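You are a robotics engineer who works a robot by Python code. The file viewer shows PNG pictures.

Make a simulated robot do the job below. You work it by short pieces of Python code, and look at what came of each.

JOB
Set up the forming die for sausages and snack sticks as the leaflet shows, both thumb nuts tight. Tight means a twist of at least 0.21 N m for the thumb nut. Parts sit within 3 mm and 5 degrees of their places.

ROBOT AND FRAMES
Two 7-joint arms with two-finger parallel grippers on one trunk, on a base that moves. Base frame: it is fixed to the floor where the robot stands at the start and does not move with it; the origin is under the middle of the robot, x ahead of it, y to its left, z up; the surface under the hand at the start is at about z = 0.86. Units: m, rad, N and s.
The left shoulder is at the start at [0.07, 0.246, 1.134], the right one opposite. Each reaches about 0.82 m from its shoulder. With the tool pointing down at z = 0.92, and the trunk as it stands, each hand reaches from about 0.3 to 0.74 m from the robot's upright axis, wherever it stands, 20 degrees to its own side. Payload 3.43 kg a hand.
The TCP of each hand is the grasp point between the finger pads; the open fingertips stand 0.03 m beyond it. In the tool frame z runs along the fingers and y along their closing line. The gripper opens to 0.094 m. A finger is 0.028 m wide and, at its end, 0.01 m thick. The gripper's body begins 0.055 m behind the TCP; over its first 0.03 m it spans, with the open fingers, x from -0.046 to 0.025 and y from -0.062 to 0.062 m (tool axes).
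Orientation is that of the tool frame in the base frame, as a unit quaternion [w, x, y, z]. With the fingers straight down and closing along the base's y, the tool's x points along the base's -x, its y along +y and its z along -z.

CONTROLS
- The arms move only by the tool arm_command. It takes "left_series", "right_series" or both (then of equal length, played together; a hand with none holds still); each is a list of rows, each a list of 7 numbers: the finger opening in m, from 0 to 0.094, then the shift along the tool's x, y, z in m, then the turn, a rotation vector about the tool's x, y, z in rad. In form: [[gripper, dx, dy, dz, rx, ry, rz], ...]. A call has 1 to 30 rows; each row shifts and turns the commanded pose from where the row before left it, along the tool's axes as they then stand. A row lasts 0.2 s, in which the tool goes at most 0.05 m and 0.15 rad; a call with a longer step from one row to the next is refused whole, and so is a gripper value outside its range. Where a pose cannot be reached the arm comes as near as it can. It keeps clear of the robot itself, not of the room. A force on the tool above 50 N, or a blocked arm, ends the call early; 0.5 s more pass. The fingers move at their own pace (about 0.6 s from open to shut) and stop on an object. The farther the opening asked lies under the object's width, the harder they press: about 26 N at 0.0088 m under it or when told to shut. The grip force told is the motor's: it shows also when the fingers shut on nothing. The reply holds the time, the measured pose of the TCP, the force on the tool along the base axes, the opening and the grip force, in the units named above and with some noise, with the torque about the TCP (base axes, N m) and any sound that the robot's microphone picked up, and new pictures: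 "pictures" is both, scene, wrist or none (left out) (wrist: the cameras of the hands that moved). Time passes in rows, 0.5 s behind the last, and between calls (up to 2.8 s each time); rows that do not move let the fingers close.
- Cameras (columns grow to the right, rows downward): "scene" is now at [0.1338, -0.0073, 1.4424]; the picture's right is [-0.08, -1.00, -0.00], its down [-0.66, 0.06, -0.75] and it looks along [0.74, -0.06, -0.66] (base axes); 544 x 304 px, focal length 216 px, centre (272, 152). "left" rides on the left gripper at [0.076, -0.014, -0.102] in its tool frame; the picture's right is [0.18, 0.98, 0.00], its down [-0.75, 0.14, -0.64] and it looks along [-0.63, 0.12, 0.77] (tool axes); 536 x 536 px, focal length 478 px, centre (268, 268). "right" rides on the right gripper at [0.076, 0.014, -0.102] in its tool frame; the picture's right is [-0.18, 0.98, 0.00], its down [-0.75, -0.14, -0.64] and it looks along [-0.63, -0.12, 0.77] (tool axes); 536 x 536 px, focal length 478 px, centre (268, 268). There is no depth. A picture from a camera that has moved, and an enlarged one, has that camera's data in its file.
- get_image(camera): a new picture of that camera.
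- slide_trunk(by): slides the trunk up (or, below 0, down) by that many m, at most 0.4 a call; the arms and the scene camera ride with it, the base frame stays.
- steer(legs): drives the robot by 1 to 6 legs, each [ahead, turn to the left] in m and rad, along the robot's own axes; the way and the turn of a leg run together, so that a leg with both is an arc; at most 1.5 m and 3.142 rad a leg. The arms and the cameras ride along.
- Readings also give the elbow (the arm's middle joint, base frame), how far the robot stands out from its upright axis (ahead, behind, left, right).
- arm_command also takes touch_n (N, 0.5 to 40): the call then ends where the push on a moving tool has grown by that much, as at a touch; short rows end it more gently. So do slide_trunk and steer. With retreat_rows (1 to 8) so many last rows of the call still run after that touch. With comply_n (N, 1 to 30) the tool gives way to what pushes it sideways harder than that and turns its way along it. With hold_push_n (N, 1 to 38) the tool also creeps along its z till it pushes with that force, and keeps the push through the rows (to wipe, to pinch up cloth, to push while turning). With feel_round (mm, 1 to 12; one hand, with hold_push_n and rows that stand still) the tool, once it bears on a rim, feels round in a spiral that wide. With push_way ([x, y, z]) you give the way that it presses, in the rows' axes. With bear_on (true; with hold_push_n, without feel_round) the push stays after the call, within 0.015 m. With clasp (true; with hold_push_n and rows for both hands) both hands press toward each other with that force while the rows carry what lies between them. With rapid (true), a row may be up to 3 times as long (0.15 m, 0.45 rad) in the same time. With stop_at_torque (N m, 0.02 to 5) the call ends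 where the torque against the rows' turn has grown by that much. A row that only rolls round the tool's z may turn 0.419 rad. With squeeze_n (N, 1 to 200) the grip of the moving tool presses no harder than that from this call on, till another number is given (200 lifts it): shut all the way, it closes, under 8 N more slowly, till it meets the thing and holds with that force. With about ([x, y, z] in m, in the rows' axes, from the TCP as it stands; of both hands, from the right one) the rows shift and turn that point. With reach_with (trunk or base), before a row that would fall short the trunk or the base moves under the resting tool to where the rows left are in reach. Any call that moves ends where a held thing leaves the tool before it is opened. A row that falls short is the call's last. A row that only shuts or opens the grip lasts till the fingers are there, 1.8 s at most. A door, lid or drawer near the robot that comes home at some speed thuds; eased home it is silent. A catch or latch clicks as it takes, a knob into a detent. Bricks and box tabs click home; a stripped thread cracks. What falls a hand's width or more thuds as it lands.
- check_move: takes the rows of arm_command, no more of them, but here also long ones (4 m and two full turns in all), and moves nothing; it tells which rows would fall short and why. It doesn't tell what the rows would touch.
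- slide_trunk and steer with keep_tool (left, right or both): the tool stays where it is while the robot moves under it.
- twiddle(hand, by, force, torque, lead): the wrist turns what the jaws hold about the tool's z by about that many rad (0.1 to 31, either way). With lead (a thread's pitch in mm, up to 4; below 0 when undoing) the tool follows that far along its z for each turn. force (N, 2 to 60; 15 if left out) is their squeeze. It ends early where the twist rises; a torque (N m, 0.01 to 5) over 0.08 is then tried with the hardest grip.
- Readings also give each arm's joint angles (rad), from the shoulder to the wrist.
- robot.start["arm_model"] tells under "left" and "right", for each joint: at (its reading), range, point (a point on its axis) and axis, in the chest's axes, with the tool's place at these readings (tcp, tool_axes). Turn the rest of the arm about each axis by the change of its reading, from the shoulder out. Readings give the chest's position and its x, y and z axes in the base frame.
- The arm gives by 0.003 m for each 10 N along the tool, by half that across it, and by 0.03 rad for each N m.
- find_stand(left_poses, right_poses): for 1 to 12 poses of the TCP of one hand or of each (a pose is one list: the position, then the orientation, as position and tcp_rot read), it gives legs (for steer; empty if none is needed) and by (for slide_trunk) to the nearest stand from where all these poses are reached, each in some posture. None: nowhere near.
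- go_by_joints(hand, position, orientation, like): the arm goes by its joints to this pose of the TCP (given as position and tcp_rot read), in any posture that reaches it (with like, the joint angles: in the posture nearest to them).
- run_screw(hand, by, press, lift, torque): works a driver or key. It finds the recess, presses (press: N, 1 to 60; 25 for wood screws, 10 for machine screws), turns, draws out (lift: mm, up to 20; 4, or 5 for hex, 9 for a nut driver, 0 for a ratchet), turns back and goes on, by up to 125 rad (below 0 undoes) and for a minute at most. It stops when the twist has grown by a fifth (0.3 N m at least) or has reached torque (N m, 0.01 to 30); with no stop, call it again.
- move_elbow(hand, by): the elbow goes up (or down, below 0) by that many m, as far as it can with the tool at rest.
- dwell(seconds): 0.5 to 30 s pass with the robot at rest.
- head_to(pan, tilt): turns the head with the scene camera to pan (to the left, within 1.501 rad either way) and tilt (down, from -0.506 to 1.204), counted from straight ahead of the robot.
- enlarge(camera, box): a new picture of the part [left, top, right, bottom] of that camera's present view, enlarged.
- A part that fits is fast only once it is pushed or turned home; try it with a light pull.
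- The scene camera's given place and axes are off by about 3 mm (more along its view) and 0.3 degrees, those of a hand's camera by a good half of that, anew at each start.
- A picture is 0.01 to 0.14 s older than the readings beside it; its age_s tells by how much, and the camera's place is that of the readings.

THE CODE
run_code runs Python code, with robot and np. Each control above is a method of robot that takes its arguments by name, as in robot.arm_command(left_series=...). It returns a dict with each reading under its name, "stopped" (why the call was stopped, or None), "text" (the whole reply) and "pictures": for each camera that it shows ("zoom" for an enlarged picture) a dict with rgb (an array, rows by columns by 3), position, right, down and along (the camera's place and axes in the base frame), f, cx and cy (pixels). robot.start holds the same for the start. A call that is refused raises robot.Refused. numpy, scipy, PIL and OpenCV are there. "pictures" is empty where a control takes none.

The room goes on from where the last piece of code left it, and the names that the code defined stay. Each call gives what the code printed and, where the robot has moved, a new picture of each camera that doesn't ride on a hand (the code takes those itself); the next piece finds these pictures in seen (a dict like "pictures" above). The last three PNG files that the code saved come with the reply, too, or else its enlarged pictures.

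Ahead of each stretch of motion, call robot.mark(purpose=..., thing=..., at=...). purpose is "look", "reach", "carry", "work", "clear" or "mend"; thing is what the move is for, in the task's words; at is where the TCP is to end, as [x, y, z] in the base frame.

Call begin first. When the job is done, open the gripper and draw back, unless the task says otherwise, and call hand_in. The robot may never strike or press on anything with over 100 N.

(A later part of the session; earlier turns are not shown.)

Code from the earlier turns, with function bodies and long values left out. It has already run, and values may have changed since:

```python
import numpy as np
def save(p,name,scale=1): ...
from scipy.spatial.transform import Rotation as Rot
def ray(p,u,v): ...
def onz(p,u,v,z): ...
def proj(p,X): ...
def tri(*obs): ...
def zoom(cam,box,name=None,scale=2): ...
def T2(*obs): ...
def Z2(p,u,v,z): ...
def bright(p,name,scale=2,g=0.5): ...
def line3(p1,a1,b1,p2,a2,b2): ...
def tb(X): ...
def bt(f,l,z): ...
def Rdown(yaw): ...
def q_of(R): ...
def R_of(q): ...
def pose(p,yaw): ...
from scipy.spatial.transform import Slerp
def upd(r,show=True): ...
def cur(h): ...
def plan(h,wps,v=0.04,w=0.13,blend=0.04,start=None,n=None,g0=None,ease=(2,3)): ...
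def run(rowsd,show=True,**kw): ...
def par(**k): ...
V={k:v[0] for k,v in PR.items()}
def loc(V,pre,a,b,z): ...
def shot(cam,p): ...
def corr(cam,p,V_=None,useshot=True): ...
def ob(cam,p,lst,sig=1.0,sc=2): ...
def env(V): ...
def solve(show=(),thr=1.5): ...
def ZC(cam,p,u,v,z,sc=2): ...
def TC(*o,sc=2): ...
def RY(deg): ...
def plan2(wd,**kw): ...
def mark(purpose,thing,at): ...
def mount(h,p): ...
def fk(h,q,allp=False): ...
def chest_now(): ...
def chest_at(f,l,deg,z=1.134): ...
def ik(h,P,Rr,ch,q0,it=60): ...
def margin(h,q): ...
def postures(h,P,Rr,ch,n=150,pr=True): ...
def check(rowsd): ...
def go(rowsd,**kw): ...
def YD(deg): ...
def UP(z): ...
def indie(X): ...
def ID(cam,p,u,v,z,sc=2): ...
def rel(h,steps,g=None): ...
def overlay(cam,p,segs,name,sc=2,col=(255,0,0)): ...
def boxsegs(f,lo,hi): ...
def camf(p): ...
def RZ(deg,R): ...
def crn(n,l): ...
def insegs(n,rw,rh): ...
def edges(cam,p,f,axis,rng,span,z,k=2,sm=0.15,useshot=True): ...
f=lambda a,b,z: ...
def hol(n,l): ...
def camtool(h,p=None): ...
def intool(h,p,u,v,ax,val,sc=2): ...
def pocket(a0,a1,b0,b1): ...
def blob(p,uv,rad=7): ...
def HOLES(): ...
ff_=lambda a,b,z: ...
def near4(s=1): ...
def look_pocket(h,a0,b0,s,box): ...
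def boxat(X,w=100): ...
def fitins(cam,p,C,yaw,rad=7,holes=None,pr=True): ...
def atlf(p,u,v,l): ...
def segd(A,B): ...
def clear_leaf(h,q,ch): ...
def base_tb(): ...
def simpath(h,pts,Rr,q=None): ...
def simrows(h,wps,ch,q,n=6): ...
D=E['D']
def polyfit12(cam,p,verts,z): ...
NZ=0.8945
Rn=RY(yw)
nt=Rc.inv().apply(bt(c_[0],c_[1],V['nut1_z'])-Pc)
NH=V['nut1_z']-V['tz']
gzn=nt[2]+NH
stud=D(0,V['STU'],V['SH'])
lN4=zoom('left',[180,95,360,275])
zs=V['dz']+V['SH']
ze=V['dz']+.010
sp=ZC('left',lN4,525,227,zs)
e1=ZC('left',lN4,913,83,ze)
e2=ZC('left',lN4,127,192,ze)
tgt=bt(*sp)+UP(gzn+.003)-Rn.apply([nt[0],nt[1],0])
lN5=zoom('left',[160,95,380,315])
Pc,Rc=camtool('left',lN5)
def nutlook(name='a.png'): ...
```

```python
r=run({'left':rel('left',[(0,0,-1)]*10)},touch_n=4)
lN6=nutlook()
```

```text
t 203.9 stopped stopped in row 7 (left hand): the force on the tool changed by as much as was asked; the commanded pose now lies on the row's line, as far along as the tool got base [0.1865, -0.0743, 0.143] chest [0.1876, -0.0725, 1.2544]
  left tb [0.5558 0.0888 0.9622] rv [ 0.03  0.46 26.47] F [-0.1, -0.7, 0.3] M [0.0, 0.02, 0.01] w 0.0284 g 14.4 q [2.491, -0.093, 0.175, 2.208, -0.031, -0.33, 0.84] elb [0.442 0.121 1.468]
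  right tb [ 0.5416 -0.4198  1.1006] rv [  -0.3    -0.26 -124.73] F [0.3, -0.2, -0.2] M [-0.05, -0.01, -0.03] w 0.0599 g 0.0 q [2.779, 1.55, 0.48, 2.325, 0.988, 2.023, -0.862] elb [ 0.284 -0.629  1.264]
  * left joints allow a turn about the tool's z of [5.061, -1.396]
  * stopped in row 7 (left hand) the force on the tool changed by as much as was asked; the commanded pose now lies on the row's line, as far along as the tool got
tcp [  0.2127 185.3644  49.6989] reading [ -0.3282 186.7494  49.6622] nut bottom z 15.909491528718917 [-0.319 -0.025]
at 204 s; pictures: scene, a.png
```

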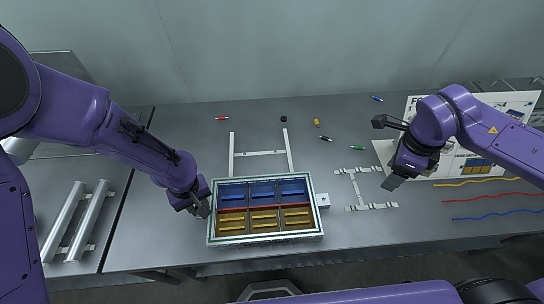

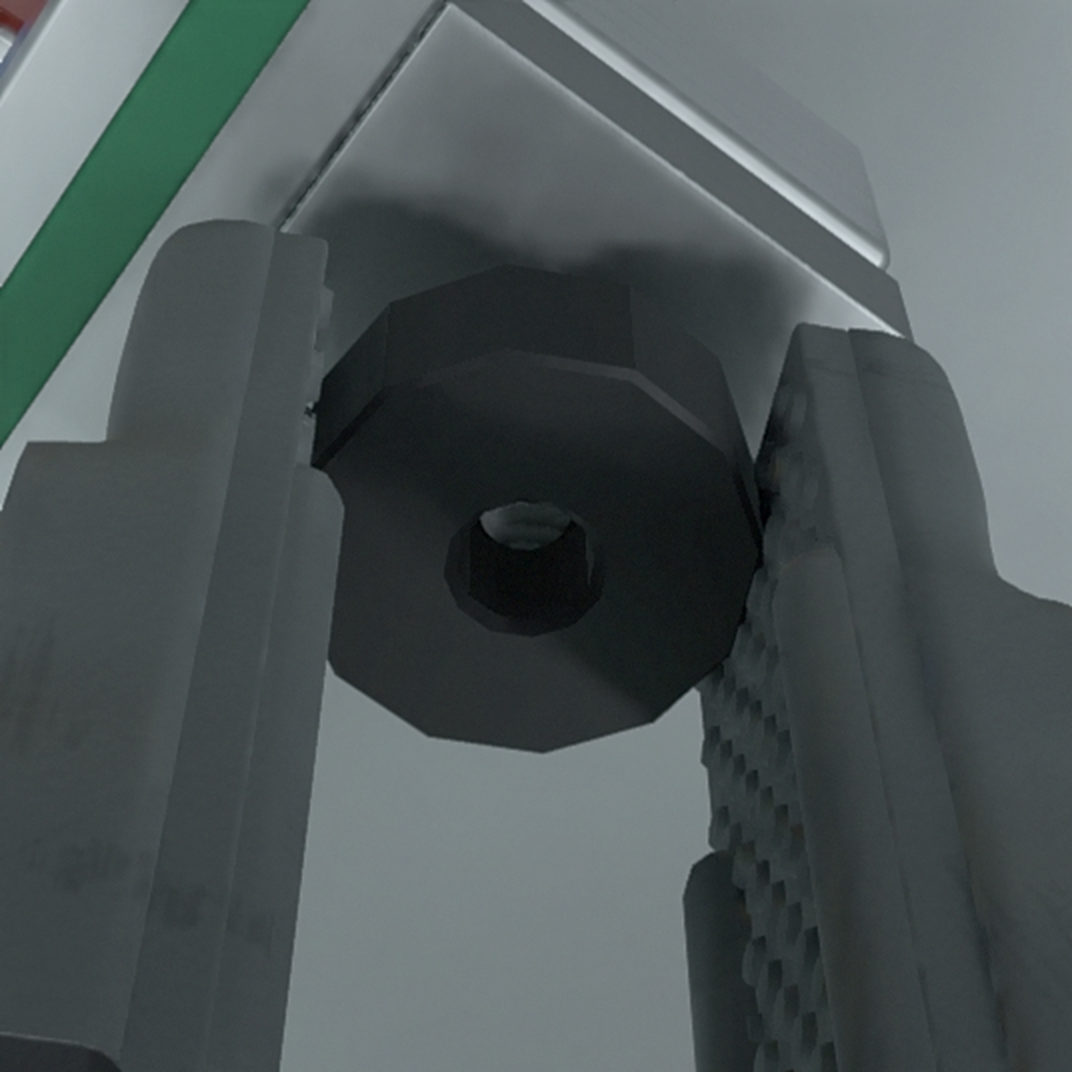

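```python
mark('work','thumb nut',D(0,V['STU'],.010+gzn))
r=upd(robot.twiddle(hand='left',by=12.6,force=12,torque=0.3,lead=1.25))
lN7=nutlook()
```

```text
t 229.5 stopped None base [0.1865, -0.0742, 0.143] chest [0.1879, -0.0726, 1.2545]
  left tb [0.5584 0.0876 0.9597] rv [  -0.4     1.14 -155.56] F [-0.6, 0.0, -0.6] M [0.05, 0.01, 0.01] w 0.0445 g 0.0 q [2.388, 0.257, 0.323, 2.203, -0.92, -0.559, -1.499] elb [0.456 0.215 1.442]
  right tb [ 0.5418 -0.4199  1.1006] rv [  -0.3    -0.26 -124.73] F [0.0, 0.7, 0.6] M [-0.01, 0.01, 0.03] w 0.0599 g 0.1 q [2.779, 1.55, 0.48, 2.325, 0.988, 2.023, -0.862] elb [ 0.284 -0.629  1.264]
  * left_mean force [-0.58, 0.19, 0.05]
  * right_mean force [0.11, -0.4, -0.13]
  * fingers rolled 12.601
  * strokes 5
tcp [  1.1109 184.4017  46.1918] reading [  2.2274 185.4967  47.1622] nut bottom z 12.40238568920472 [-0.2853  0.6361]
at 230 s; pictures: scene, a.png
```

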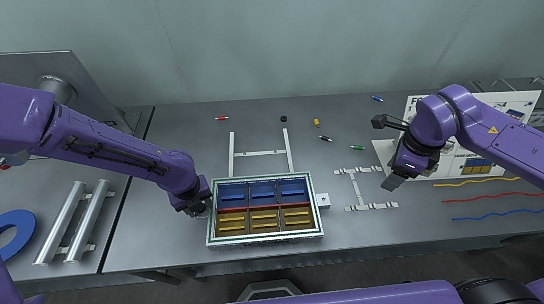

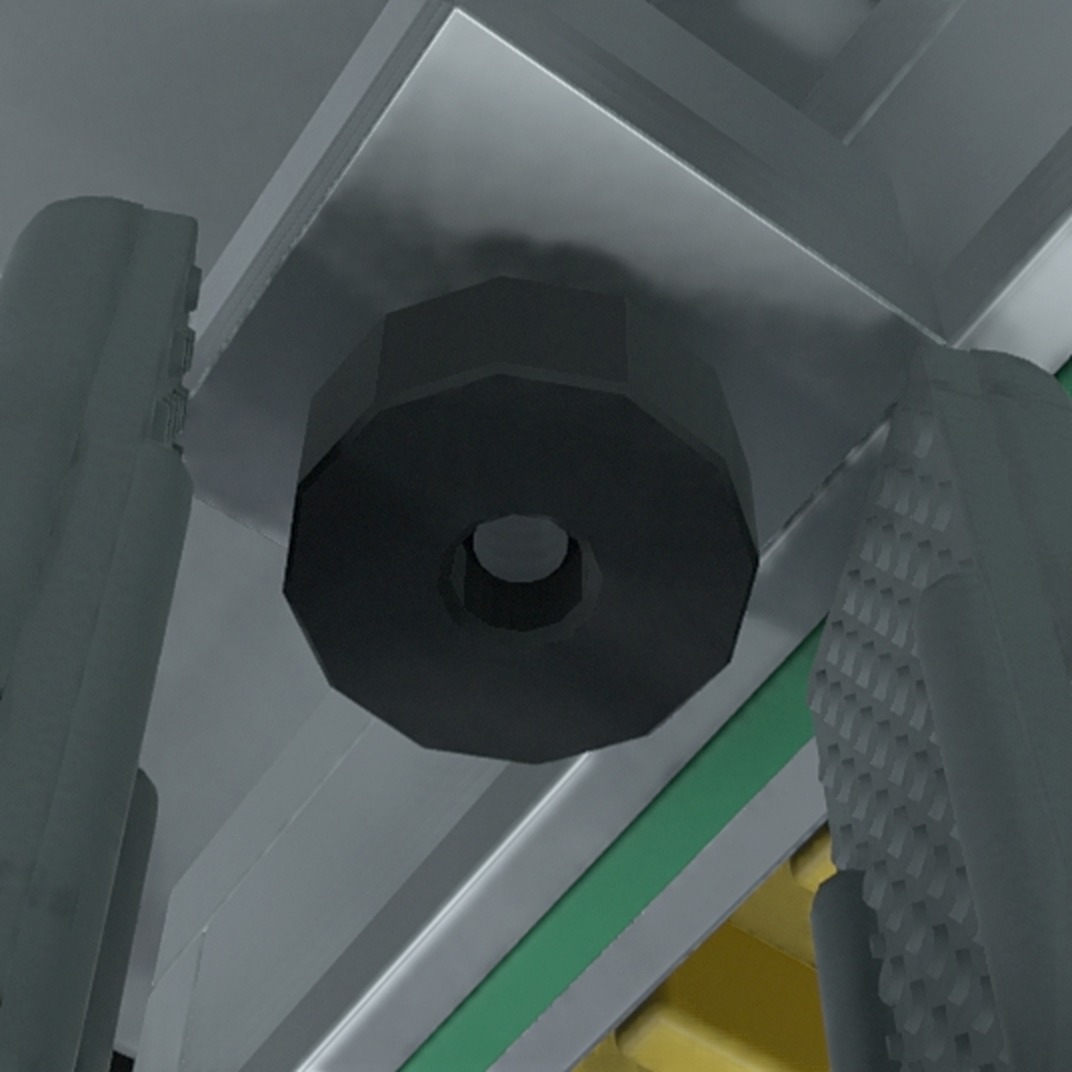

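```python
r=upd(robot.twiddle(hand='left',by=28,force=12,torque=0.3,lead=1.25))
print(r['text'][-500:])
lN8=nutlook()
```

```text
t 271.7 stopped the twist at the wrist rose to the torque asked for base [0.1865, -0.0742, 0.143] chest [0.1879, -0.0726, 1.2544]
  left tb [0.5576 0.0874 0.9576] rv [   0.09    1.32 -106.09] F [0.8, -0.3, -0.2] M [-0.01, 0.02, -0.01] w 0.0443 g 0.1 q [2.44, 0.031, 0.232, 2.196, -0.513, -0.386, -1.018] elb [0.45  0.154 1.46 ]
  right tb [ 0.5418 -0.42    1.1006] rv [  -0.3    -0.26 -124.73] F [0.6, -0.3, -0.1] M [0.01, -0.02, -0.02] w 0.0599 g 0.1 q [2.779, 1.55, 0.48, 2.325, 0.988, 2.023, -0.862] elb [ 0.284 -0.629  1.264]
  * left_mean force [-0.26, 0.15, 0.19]
  * right_mean force [0.03, 0.17, 0.17]
  * fingers rolled 12.723
  * strokes 8
right_joint angles: [2.779, 1.55, 0.48, 2.325, 0.988, 2.023, -0.862]
right_elbow: [0.3633, -0.5864, 1.2641]
trunk travel left (down, up): [-0.835, 0.005]
robot x, y, heading: [0.1865, -0.0742, 0.143]
stands out: [0.445, 0.272, 0.309, 0.604]
chest position: [0.1879, -0.0726, 1.2544]
chest axes: [[0.9901, 0.1404, -0.0002], [-0.1404, 0.9901, 0.0002], [0.0002, -0.0002, 1.0]]
head pan, tilt: [-0.098, 0.949]
fingers rolled: 12.723
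strokes: 8
stopped: the twist at the wrist rose to the torque asked for
tcp [ -0.3747 184.7365  44.3567] reading [  1.3945 185.3063  45.0622] nut bottom z 10.567254415082338 [-0.633   1.1231]
at 272 s; pictures: scene, a.png
```

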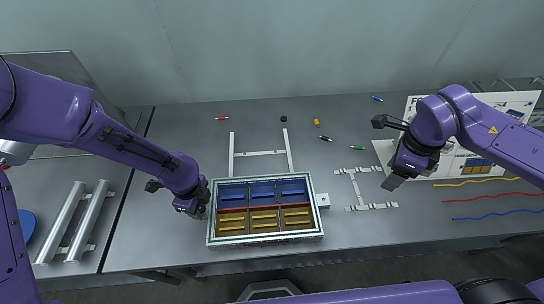

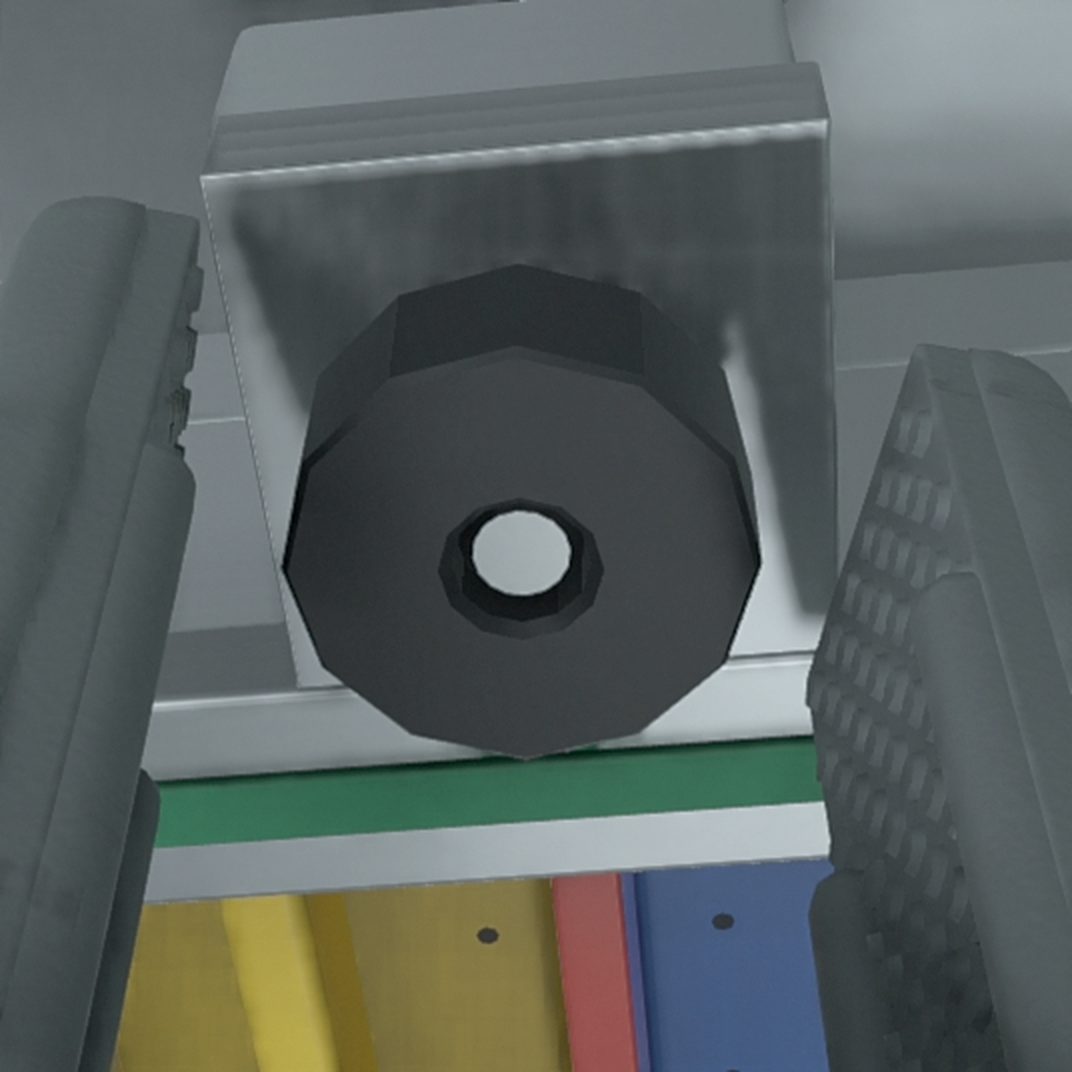

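```python
p0,R0=camtool('left'); mark('clear','thumb nut',bt(.61,.24,1.04))
r=go({'left':plan('left',[(p0+UP(.05),R0,.046),(bt(.61,.24,1.04),RY(-60),.048)],v=0.04,w=.145,blend=.025,start=(p0,R0),g0=.045)},show=False)
s39=zoom('scene',[185,165,345,255],'c.png'); sn=zoom('scene',boxat(bt(.962,-.209,.877),90))
n2=tb(np.array([V['nut2_'+a] for a in 'xyz'])); print(n2)
pn=bt(n2[0],n2[1],NZ); Rn=RY(-65); mark('reach','thumb nut',pn)
r=upd(robot.steer(legs=[[0,float(np.radians(-58-base_tb()[1]))]]))
r=go({'left':plan('left',[(pn+UP(.10)+bt(-.015,0,0),RZ(-3,Rn),.048),(pn+UP(.045),Rn,.048)],v=0.04,w=.14,blend=.04,start=camtool('left'))})
lN2=zoom('left',[210,80,340,210]); bright(lN2,'a.png',2,.55); print(tb(camtool('left',lN2)[0]))
```

```text
[ 0.9617 -0.2092  0.8779]
t 277.4 stopped None base [0.1862, -0.0698, -0.888] chest [0.1879, -0.0722, 1.2545]
  left tb [ 0.6894 -0.2944  1.039 ] rv [   0.14   -0.01 -118.85] F [1.6, -0.3, 0.2] M [-0.03, 0.02, -0.01] w 0.0479 g 0.1 q [2.669, 0.305, -0.115, 2.042, -0.192, -0.717, -0.801] elb [ 0.577 -0.11   1.485]
  right tb [ 0.0887 -0.5764  1.1021] rv [  0.54   0.14 176.28] F [0.1, -0.9, 0.2] M [0.0, -0.02, -0.04] w 0.0599 g 0.0 q [2.779, 1.546, 0.48, 2.323, 0.991, 2.019, -0.86] elb [-0.224 -0.463  1.266]
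t 280.8 stopped None base [0.1862, -0.0698, -0.888] chest [0.1877, -0.0725, 1.2545]
  left tb [ 0.9623 -0.2091  0.9408] rv [ -0.12   0.01 -65.14] F [0.4, -0.4, 0.2] M [0.01, 0.03, -0.01] w 0.0479 g 0.1 q [1.955, 0.696, -0.175, 0.944, 0.197, -1.077, -0.482] elb [ 0.694 -0.108  1.31 ]
  right tb [ 0.0887 -0.5766  1.1018] rv [  0.36   0.15 176.28] F [0.7, -0.2, 0.0] M [0.02, -0.02, -0.05] w 0.0599 g 0.1 q [2.779, 1.548, 0.48, 2.325, 0.99, 2.021, -0.862] elb [-0.224 -0.463  1.266]
  * left joints allow a turn about the tool's z of [2.793, -3.665]
[ 0.9615 -0.2104  0.9399]
at 281 s; pictures: scene, c.png, a.png
```

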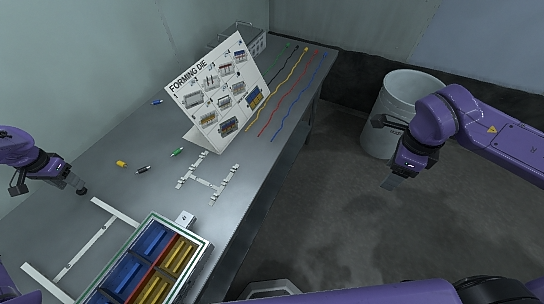

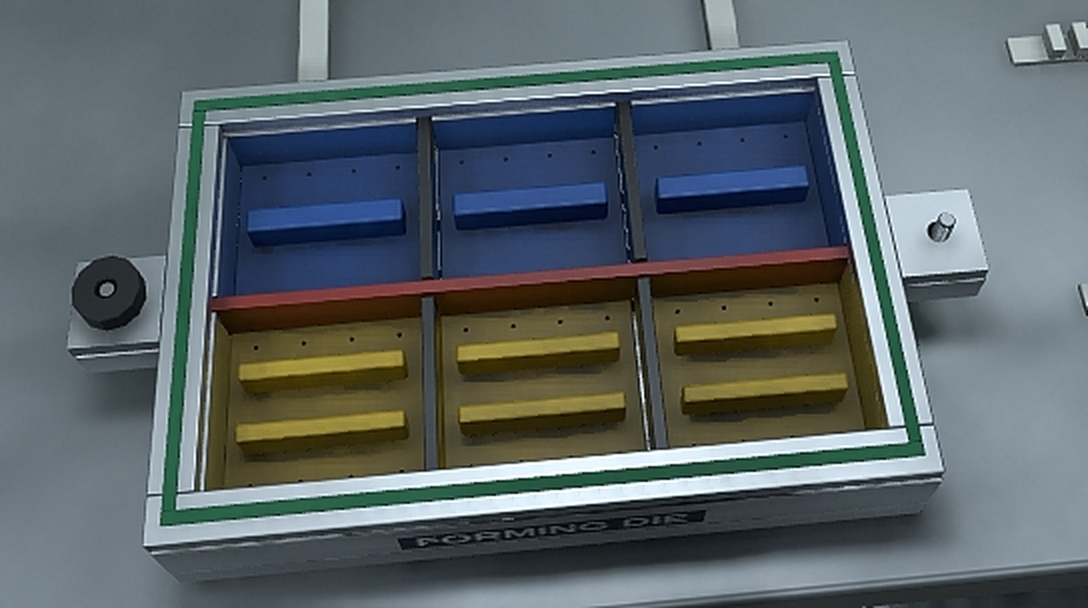

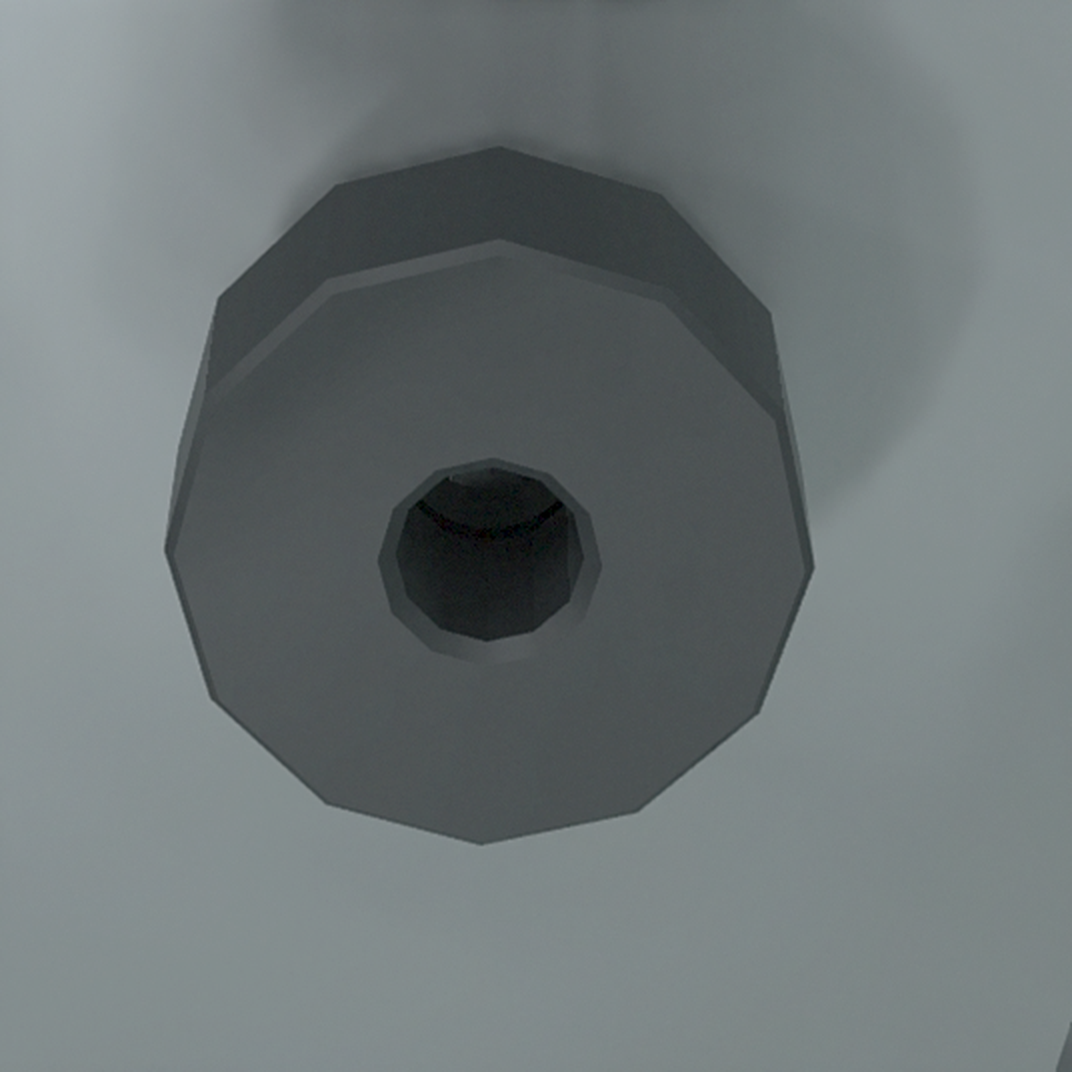

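```python
c_,rad_,ang_,e_=polyfit12('left',lN2,[(175,553),(214,402),(333,293),(500,254),(663,301),(773,417),(804,569),(753,711),(635,809),(481,842),(329,801),(217,698)],V['nut1_z']); print(c_,rad_,ang_,e_)
Pc,Rc=camtool('left',lN2); flat=ang_+15; yw=flat+30*np.round((-65-flat)/30); print(yw)
cp=np.array(corr('left',lN2)['position']); Xn=cp+(bt(c_[0],c_[1],V['nut1_z'])-cp)*(0.01446/rad_)**0.6; print(tb(Xn))
pn=Xn+UP(NZ-V['nut1_z']); Rn=RY(yw)
r=go({'left':plan('left',[(pn+UP(.015),Rn,.043),(pn,Rn,.041)],v=0.018,start=(Pc,Rc))+[[0,0,0,0,0,0,0]]},squeeze_n=6)
lN3=zoom('left',[200,135,340,275]); bright(lN3,'a.png',2,.55); print(tb(camtool('left',lN3)[0]),tb(pn))
```

```text
[ 0.9628 -0.2114] 0.014492498880325643 3.853649638758327 0.0001257663084102186
-71.14635036124167
[ 0.9627 -0.2113  0.8777]
t 283.4 stopped None base [0.1862, -0.0698, -0.888] chest [0.1876, -0.0725, 1.2545]
  left tb [ 0.9652 -0.2092  0.8964] rv [  0.37  -0.02 -71.1 ] F [0.4, -0.1, -0.5] M [0.0, -0.03, -0.02] w 0.0286 g 5.7 q [1.775, 0.707, -0.075, 0.827, 0.202, -1.051, -0.597] elb [ 0.699 -0.115  1.271]
  right tb [ 0.0886 -0.5766  1.1018] rv [  0.36   0.15 176.28] F [0.4, -0.3, 0.1] M [0.01, 0.01, -0.01] w 0.0599 g 0.0 q [2.779, 1.548, 0.48, 2.325, 0.99, 2.021, -0.862] elb [-0.224 -0.463  1.266]
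  * left joints allow a turn about the tool's z of [2.618, -3.84]
[ 0.9641 -0.2102  0.8953] [ 0.9627 -0.2113  0.8947]
at 283 s; pictures: scene, a.png
```

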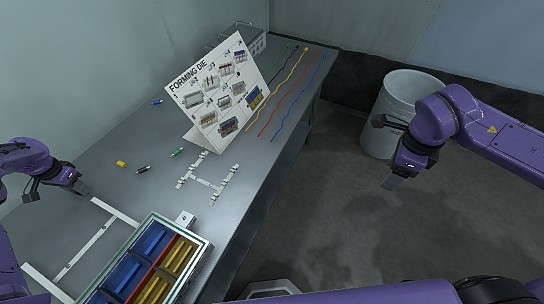

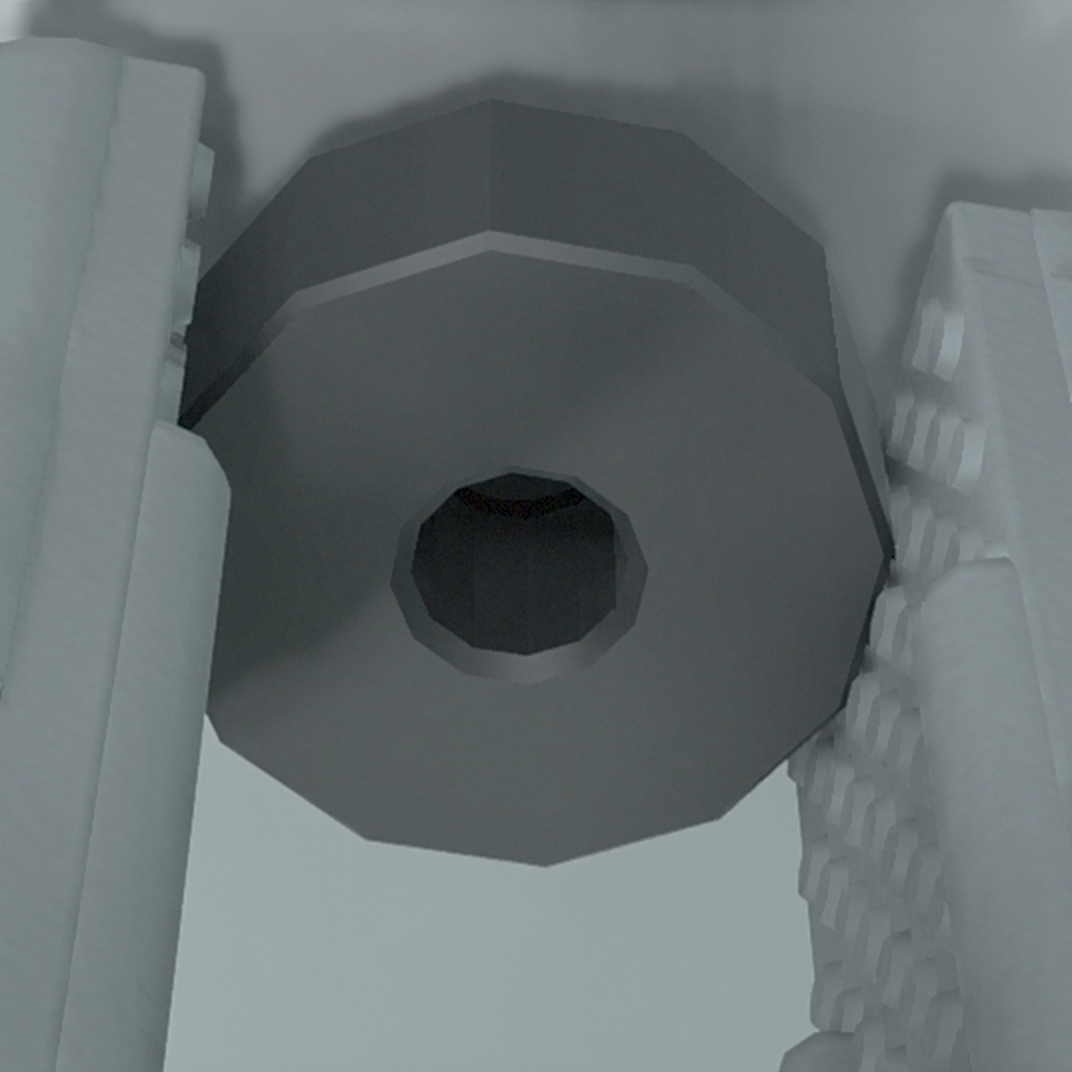

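```python
c_,rad_,ang_,e_=polyfit12('left',lN3,[(304,309),(489,250),(682,282),(827,397),(883,555),(838,708),(716,817),(546,863),(369,838),(226,742)],V['nut1_z']); print(c_,rad_,ang_,e_)
Pc,Rc=camtool('left',lN3); cp=np.array(corr('left',lN3)['position']); nt=Rc.inv().apply(cp+(bt(c_[0],c_[1],V['nut1_z'])-cp)*0.014452/rad_-Pc); print('nut top in tool',nt*1000)
gzn=nt[2]+NH
stud=D(0,-V['STU'],V['SH']); tgt=stud+UP(gzn+.038); Rn2=RY(-50)
mark('carry','thumb nut',stud+UP(gzn-.01))
r=go({'left':plan('left',[(Pc+UP(.06)+bt(-.01,0,0),Rn,0),(tgt+UP(.015)+bt(.06,.01,0),RZ(-2,Rn2),0),(tgt,Rn2,0)],v=0.04,blend=[.03,.03],start=((Pc+pn)/2,Rn))},squeeze_n=10)
Rn=Rn2
lN4=zoom('left',[160,70,380,290]); bright(lN4,'a.png',2,.7); Pc,Rc=camtool('left',lN4); print(indie(Pc),indie(tgt),np.degrees(tb(Rc.apply([0,0,1]))[:2]),proj(corr('left',lN4),stud)*2)
```

```text
[ 0.9643 -0.2103] 0.01446299900418099 3.817397373146491 0.00014455885932866558
nut top in tool [-0.2063  0.1002 17.6829]
t 286.9 stopped None base [0.1862, -0.0698, -0.888] chest [0.1859, -0.0722, 1.2553]
  left tb [ 0.5558 -0.283   1.0109] rv [  0.47  -0.03 -49.85] F [0.3, 0.5, -0.3] M [0.02, 0.0, -0.02] w 0.0285 g 10.1 q [2.714, -0.12, 0.045, 2.358, 0.342, -0.417, 0.124] elb [ 0.469 -0.173  1.505]
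  right tb [ 0.0883 -0.5769  1.1017] rv [  0.36   0.15 176.28] F [0.6, 0.7, 0.0] M [0.01, 0.0, -0.01] w 0.0599 g 0.1 q [2.779, 1.548, 0.48, 2.325, 0.99, 2.021, -0.862] elb [-0.224 -0.463  1.266]
  * left joints allow a turn about the tool's z of [4.712, -1.047]
[  -0.536  -186.912    98.0019] [  -0.     -185.3787   99.1827] [0.3277 0.3595] [535.8196 304.621 ]
at 287 s; pictures: scene, a.png
```

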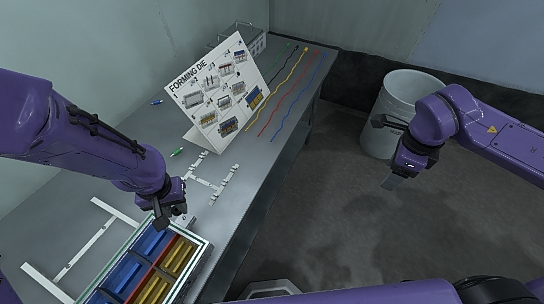

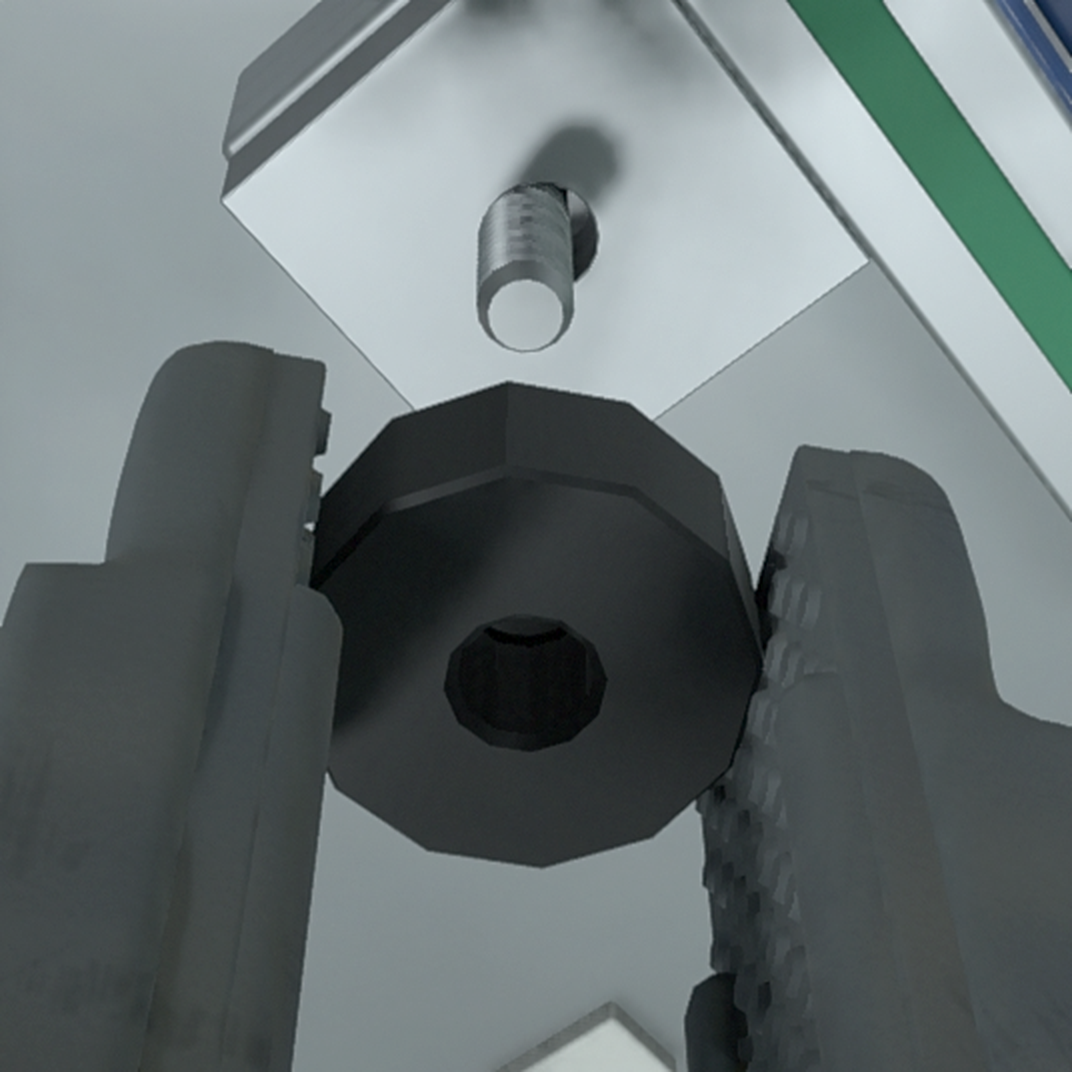

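```python
sp=ZC('left',lN4,526,314,zs); print('stud',indie(bt(*sp)),[ID('left',lN4,u,v,ze)[:2] for u,v in [(220,201),(871,262),(674,0),(456,0),(787,0),(1072,395)]])
e1=ZC('left',lN4,220,201,ze)
tgt=bt(*sp)+UP(gzn+.003)-Rn.apply([nt[0],nt[1],0])
Rs=Slerp([0,1],Rot.concatenate([Rc,Rn]))(0.5)
r=go({'left':plan('left',[(tgt,Rn,0)],v=0.015,start=(Pc,Rs))})
lN5=zoom('left',[160,70,380,290]); bright(lN5,'a.png',2,.7); Pc,Rc=camtool('left',lN5); print(indie(Pc),indie(tgt),np.degrees(tb(Rc.apply([0,0,1]))[:2]),proj(corr('left',lN5),bt(*e1))*2)
print('nut bottom',indie(Pc+Rc.apply([nt[0],nt[1],gzn])))
for p in (lN4,lN5): print(edges('left',p,D,1,(-163,-150),(10,18),10,2),edges('left',p,D,0,(-22,-15),(-202,-192),10,2))
```

```text
stud [   0.1117 -186.4983   26.3843] [array([ -18.5, -204.6]), array([  21.3, -165.1]), array([  -7.1, -165. ]), array([ -18.2, -178.5]), array([  -1.3, -158. ]), array([  43.3, -158.2])]
t 288.3 stopped None base [0.1862, -0.0698, -0.888] chest [0.1863, -0.072, 1.2553]
  left tb [ 0.5581 -0.2859  0.9788] rv [ -0.13  -0.23 -49.81] F [0.5, -0.2, -0.2] M [0.0, 0.05, -0.01] w 0.0285 g 10.1 q [2.585, -0.096, 0.042, 2.33, 0.316, -0.293, 0.075] elb [ 0.49  -0.197  1.484]
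  right tb [ 0.0886 -0.5767  1.1018] rv [  0.36   0.15 176.28] F [-0.7, -0.1, -0.2] M [-0.04, 0.01, 0.01] w 0.0599 g 0.0 q [2.779, 1.548, 0.48, 2.325, 0.99, 2.021, -0.862] elb [-0.225 -0.462  1.264]
  * left joints allow a turn about the tool's z of [4.538, -1.222]
[  -0.7764 -188.9878   64.9608] [  -0.0973 -186.404    64.1827] [ 0.0733 -0.1418] [208.3803 358.9613]
nut bottom [  -0.5228 -189.1679   30.1631]
[(-158.1, 596), (-152.1, 524)] [(-20.6, 333), (-18.4, 439)]
[(-159.2, 453), (-153.1, 513)] [(-21.8, 323), (-19.3, 301)]
at 288 s; pictures: scene, a.png
```

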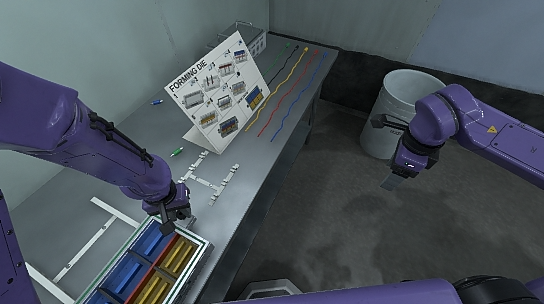

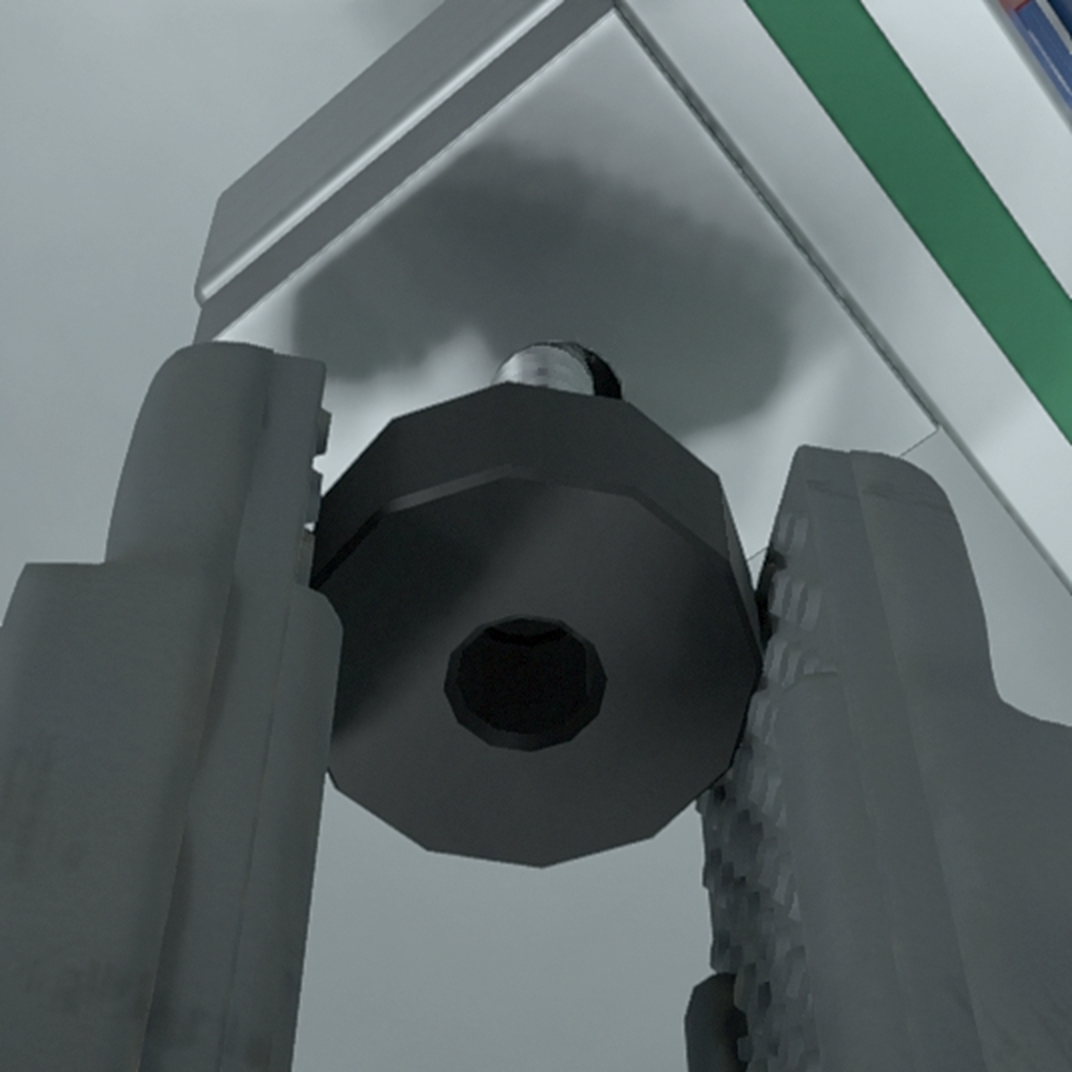

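```python
print(ID('left',lN5,616,7,ze),ID('left',lN5,940,427,ze))
r=run({'left':rel('left',[(-0.4,1.6,-1),(0,0,-1.5),(0,0,-1.5),(0,0,-1.5)]+[(0,0,-2)]*3+[(0,0,-1)]*7)},touch_n=4,squeeze_n=15)
lN6=nutlook()
```

```text
[ -19.2 -165.9   10. ] [  20.4 -166.1   10. ]
t 290.8 stopped stopped in row 10 (left hand): the force on the tool changed by as much as was asked; the commanded pose now lies on the row's line, as far along as the tool got base [0.1862, -0.0698, -0.888] chest [0.187, -0.0736, 1.2545]
  left tb [ 0.5563 -0.283   0.964 ] rv [ -0.26  -0.34 -49.81] F [2.0, -2.4, 0.9] M [-0.03, -0.02, 0.0] w 0.0282 g 15.1 q [2.536, -0.087, 0.04, 2.323, 0.304, -0.241, 0.058] elb [ 0.498 -0.2    1.476]
  right tb [ 0.088  -0.5755  1.1012] rv [  0.36   0.15 176.28] F [-0.3, -0.1, 0.0] M [0.03, -0.02, -0.01] w 0.0599 g 0.0 q [2.779, 1.548, 0.48, 2.325, 0.99, 2.021, -0.862] elb [-0.228 -0.467  1.264]
  * left joints allow a turn about the tool's z of [4.538, -1.396]
  * stopped in row 10 (left hand) the force on the tool changed by as much as was asked; the commanded pose now lies on the row's line, as far along as the tool got
tcp [   0.5647 -186.4813   51.1178] reading [  -1.014  -185.0926   51.4622] nut bottom z 16.319424015714922 [ 0.0537 -0.3481]
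at 291 s; pictures: scene, a.png
```

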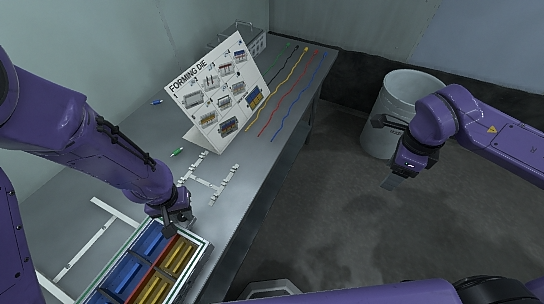

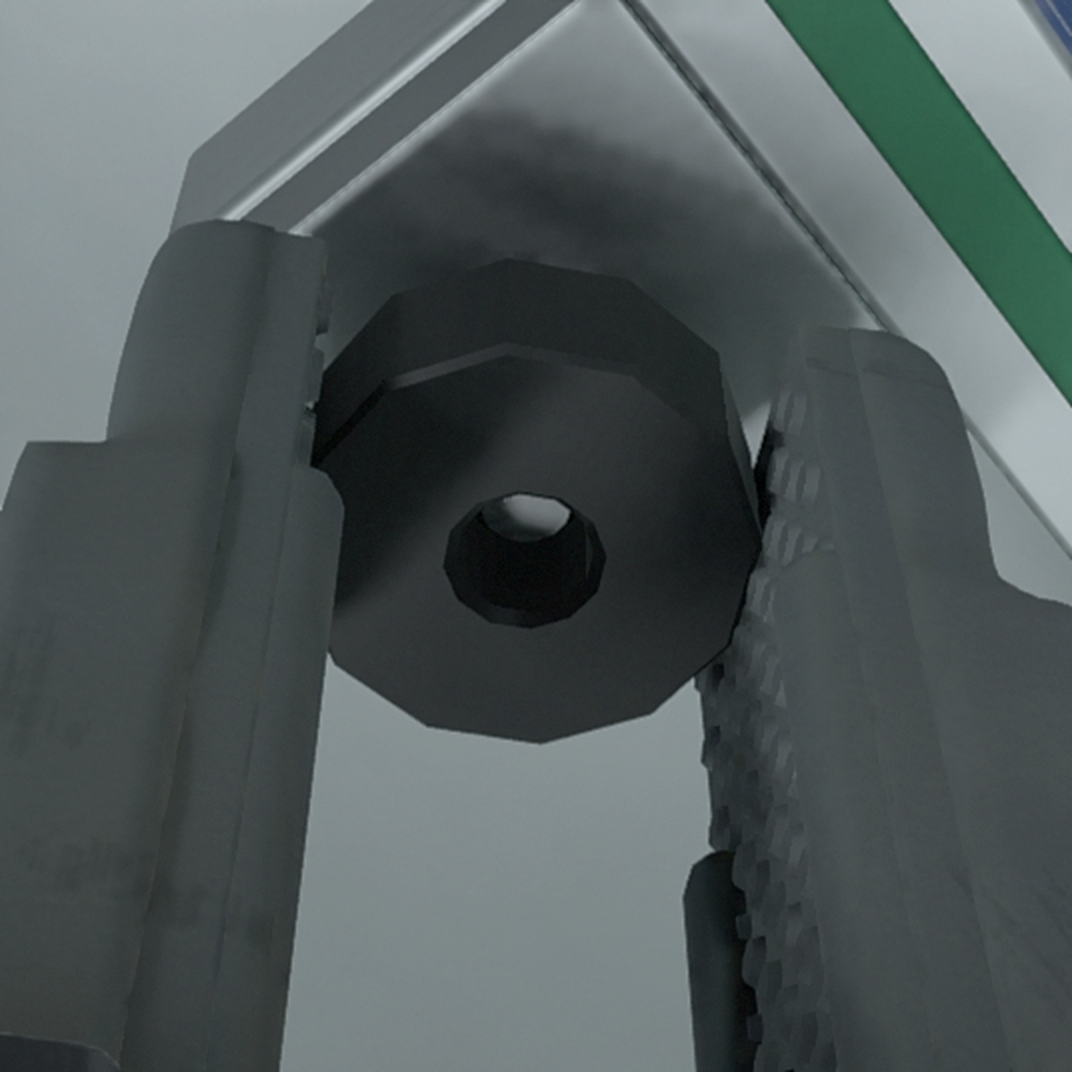

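```python
mark('work','thumb nut',D(0,-V['STU'],.010+gzn))
r=upd(robot.twiddle(hand='left',by=31,force=12,torque=0.3,lead=1.25))
lN9=nutlook()
```

```text
t 355.2 stopped the twist at the wrist rose to the torque asked for base [0.1862, -0.0698, -0.888] chest [0.1867, -0.0732, 1.2546]
  left tb [ 0.5583 -0.283   0.9581] rv [   0.01    0.14 -126.01] F [-0.2, 0.0, -0.2] M [0.02, 0.0, 0.01] w 0.0441 g 0.0 q [2.498, 0.037, 0.079, 2.304, -0.305, -0.25, -0.717] elb [ 0.531 -0.19   1.468]
  right tb [ 0.0878 -0.5752  1.1014] rv [  0.36   0.15 176.28] F [-0.5, -0.6, 0.2] M [-0.03, -0.03, 0.01] w 0.0599 g 0.1 q [2.779, 1.548, 0.48, 2.325, 0.99, 2.021, -0.862] elb [-0.228 -0.467  1.264]
  * left_mean force [-0.18, 0.11, 0.39]
  * right_mean force [0.16, -0.07, -0.07]
  * fingers rolled 25.255
  * strokes 11
tcp [  -0.1659 -187.9655   43.9953] reading [   1.0081 -185.0625   45.5622] nut bottom z 9.196911217580897 [-0.1694  0.2177]
at 355 s; pictures: scene, a.png
```

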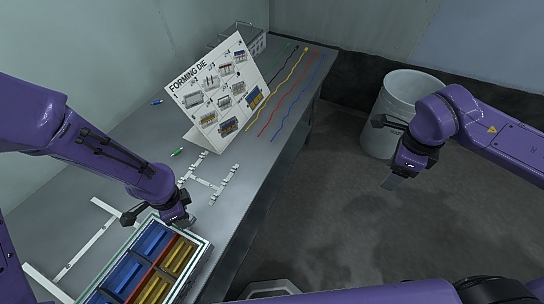

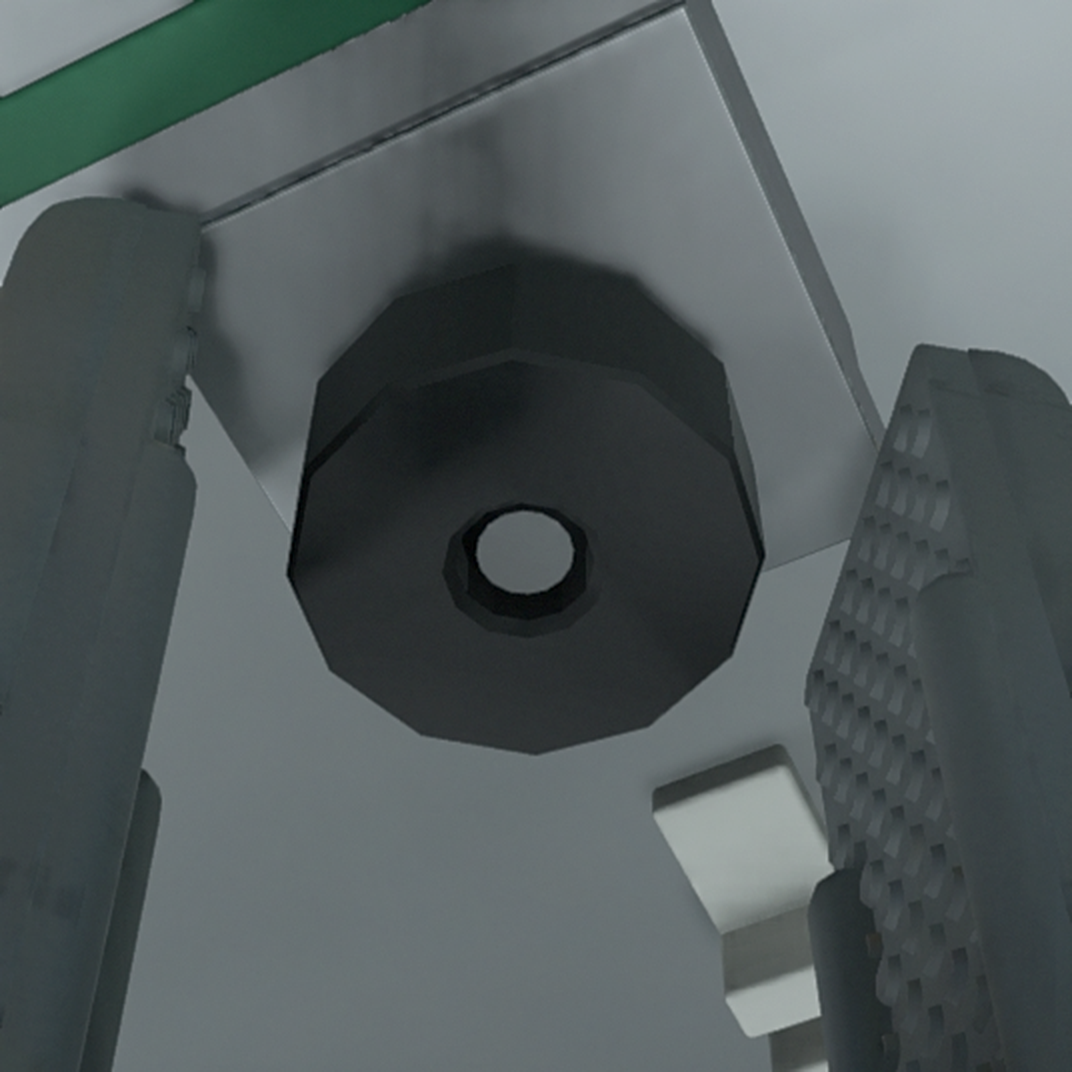

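```python
p0,R0=camtool('left'); mark('clear','thumb nut',bt(.53,-.42,1.10))
r=go({'left':plan('left',[(p0+UP(.06),R0,.05),(bt(.53,-.42,1.10),R0,.08)],v=0.04,blend=.03,start=(p0,R0),g0=.045)})
r=upd(robot.head_to(pan=0.75,tilt=0.95),False)
sZ=zoom('scene',boxat(D(0,0),190),'a.png')
for a_,b_ in [(.0438,.098),(.0438,0),(.0438,-.098),(-.0435,.098),(-.0435,0),(-.0435,-.098)]:
    fitins('scene',s39,D(a_,b_,-V['FD']+V['PT']),0,rad=4)
print([ID('scene',s39,u,v,ze) for u,v in [(160,526),(925,455),(193,101),(839,52)]])
```

```text
t 357.3 stopped None base [0.1862, -0.0698, -0.888] chest [0.1865, -0.0732, 1.2546]
  left tb [ 0.5289 -0.4181  1.1023] rv [  -0.1     0.57 -125.91] F [0.7, 0.8, 0.2] M [-0.04, -0.01, 0.02] w 0.0785 g 0.1 q [2.683, 0.019, 0.337, 1.918, 0.028, -0.946, -0.476] elb [ 0.5   -0.158  1.502]
  right tb [ 0.0877 -0.5752  1.1014] rv [  0.36   0.15 176.28] F [0.9, -0.4, 0.0] M [0.02, 0.01, -0.06] w 0.0599 g 0.2 q [2.779, 1.548, 0.48, 2.325, 0.99, 2.021, -0.862] elb [-0.228 -0.467  1.264]
  * left joints allow a turn about the tool's z of [4.189, -1.396]
  holes 0
  holes 0
  holes 0
  scene n 4 tb [ 0.5138 -0.0007  0.8856] die [-42.7  97.4 -26.9] yaw 0.40 rel die 0.22 scale 0.9985 res 0.07
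  holes 0
  holes 0
[array([-96.2, 158.6,  10. ]), array([ -96.2, -157. ,   10. ]), array([ 99.6, 159. ,  10. ]), array([  98.9, -157.8,   10. ])]
at 359 s; pictures: scene, a.png
```

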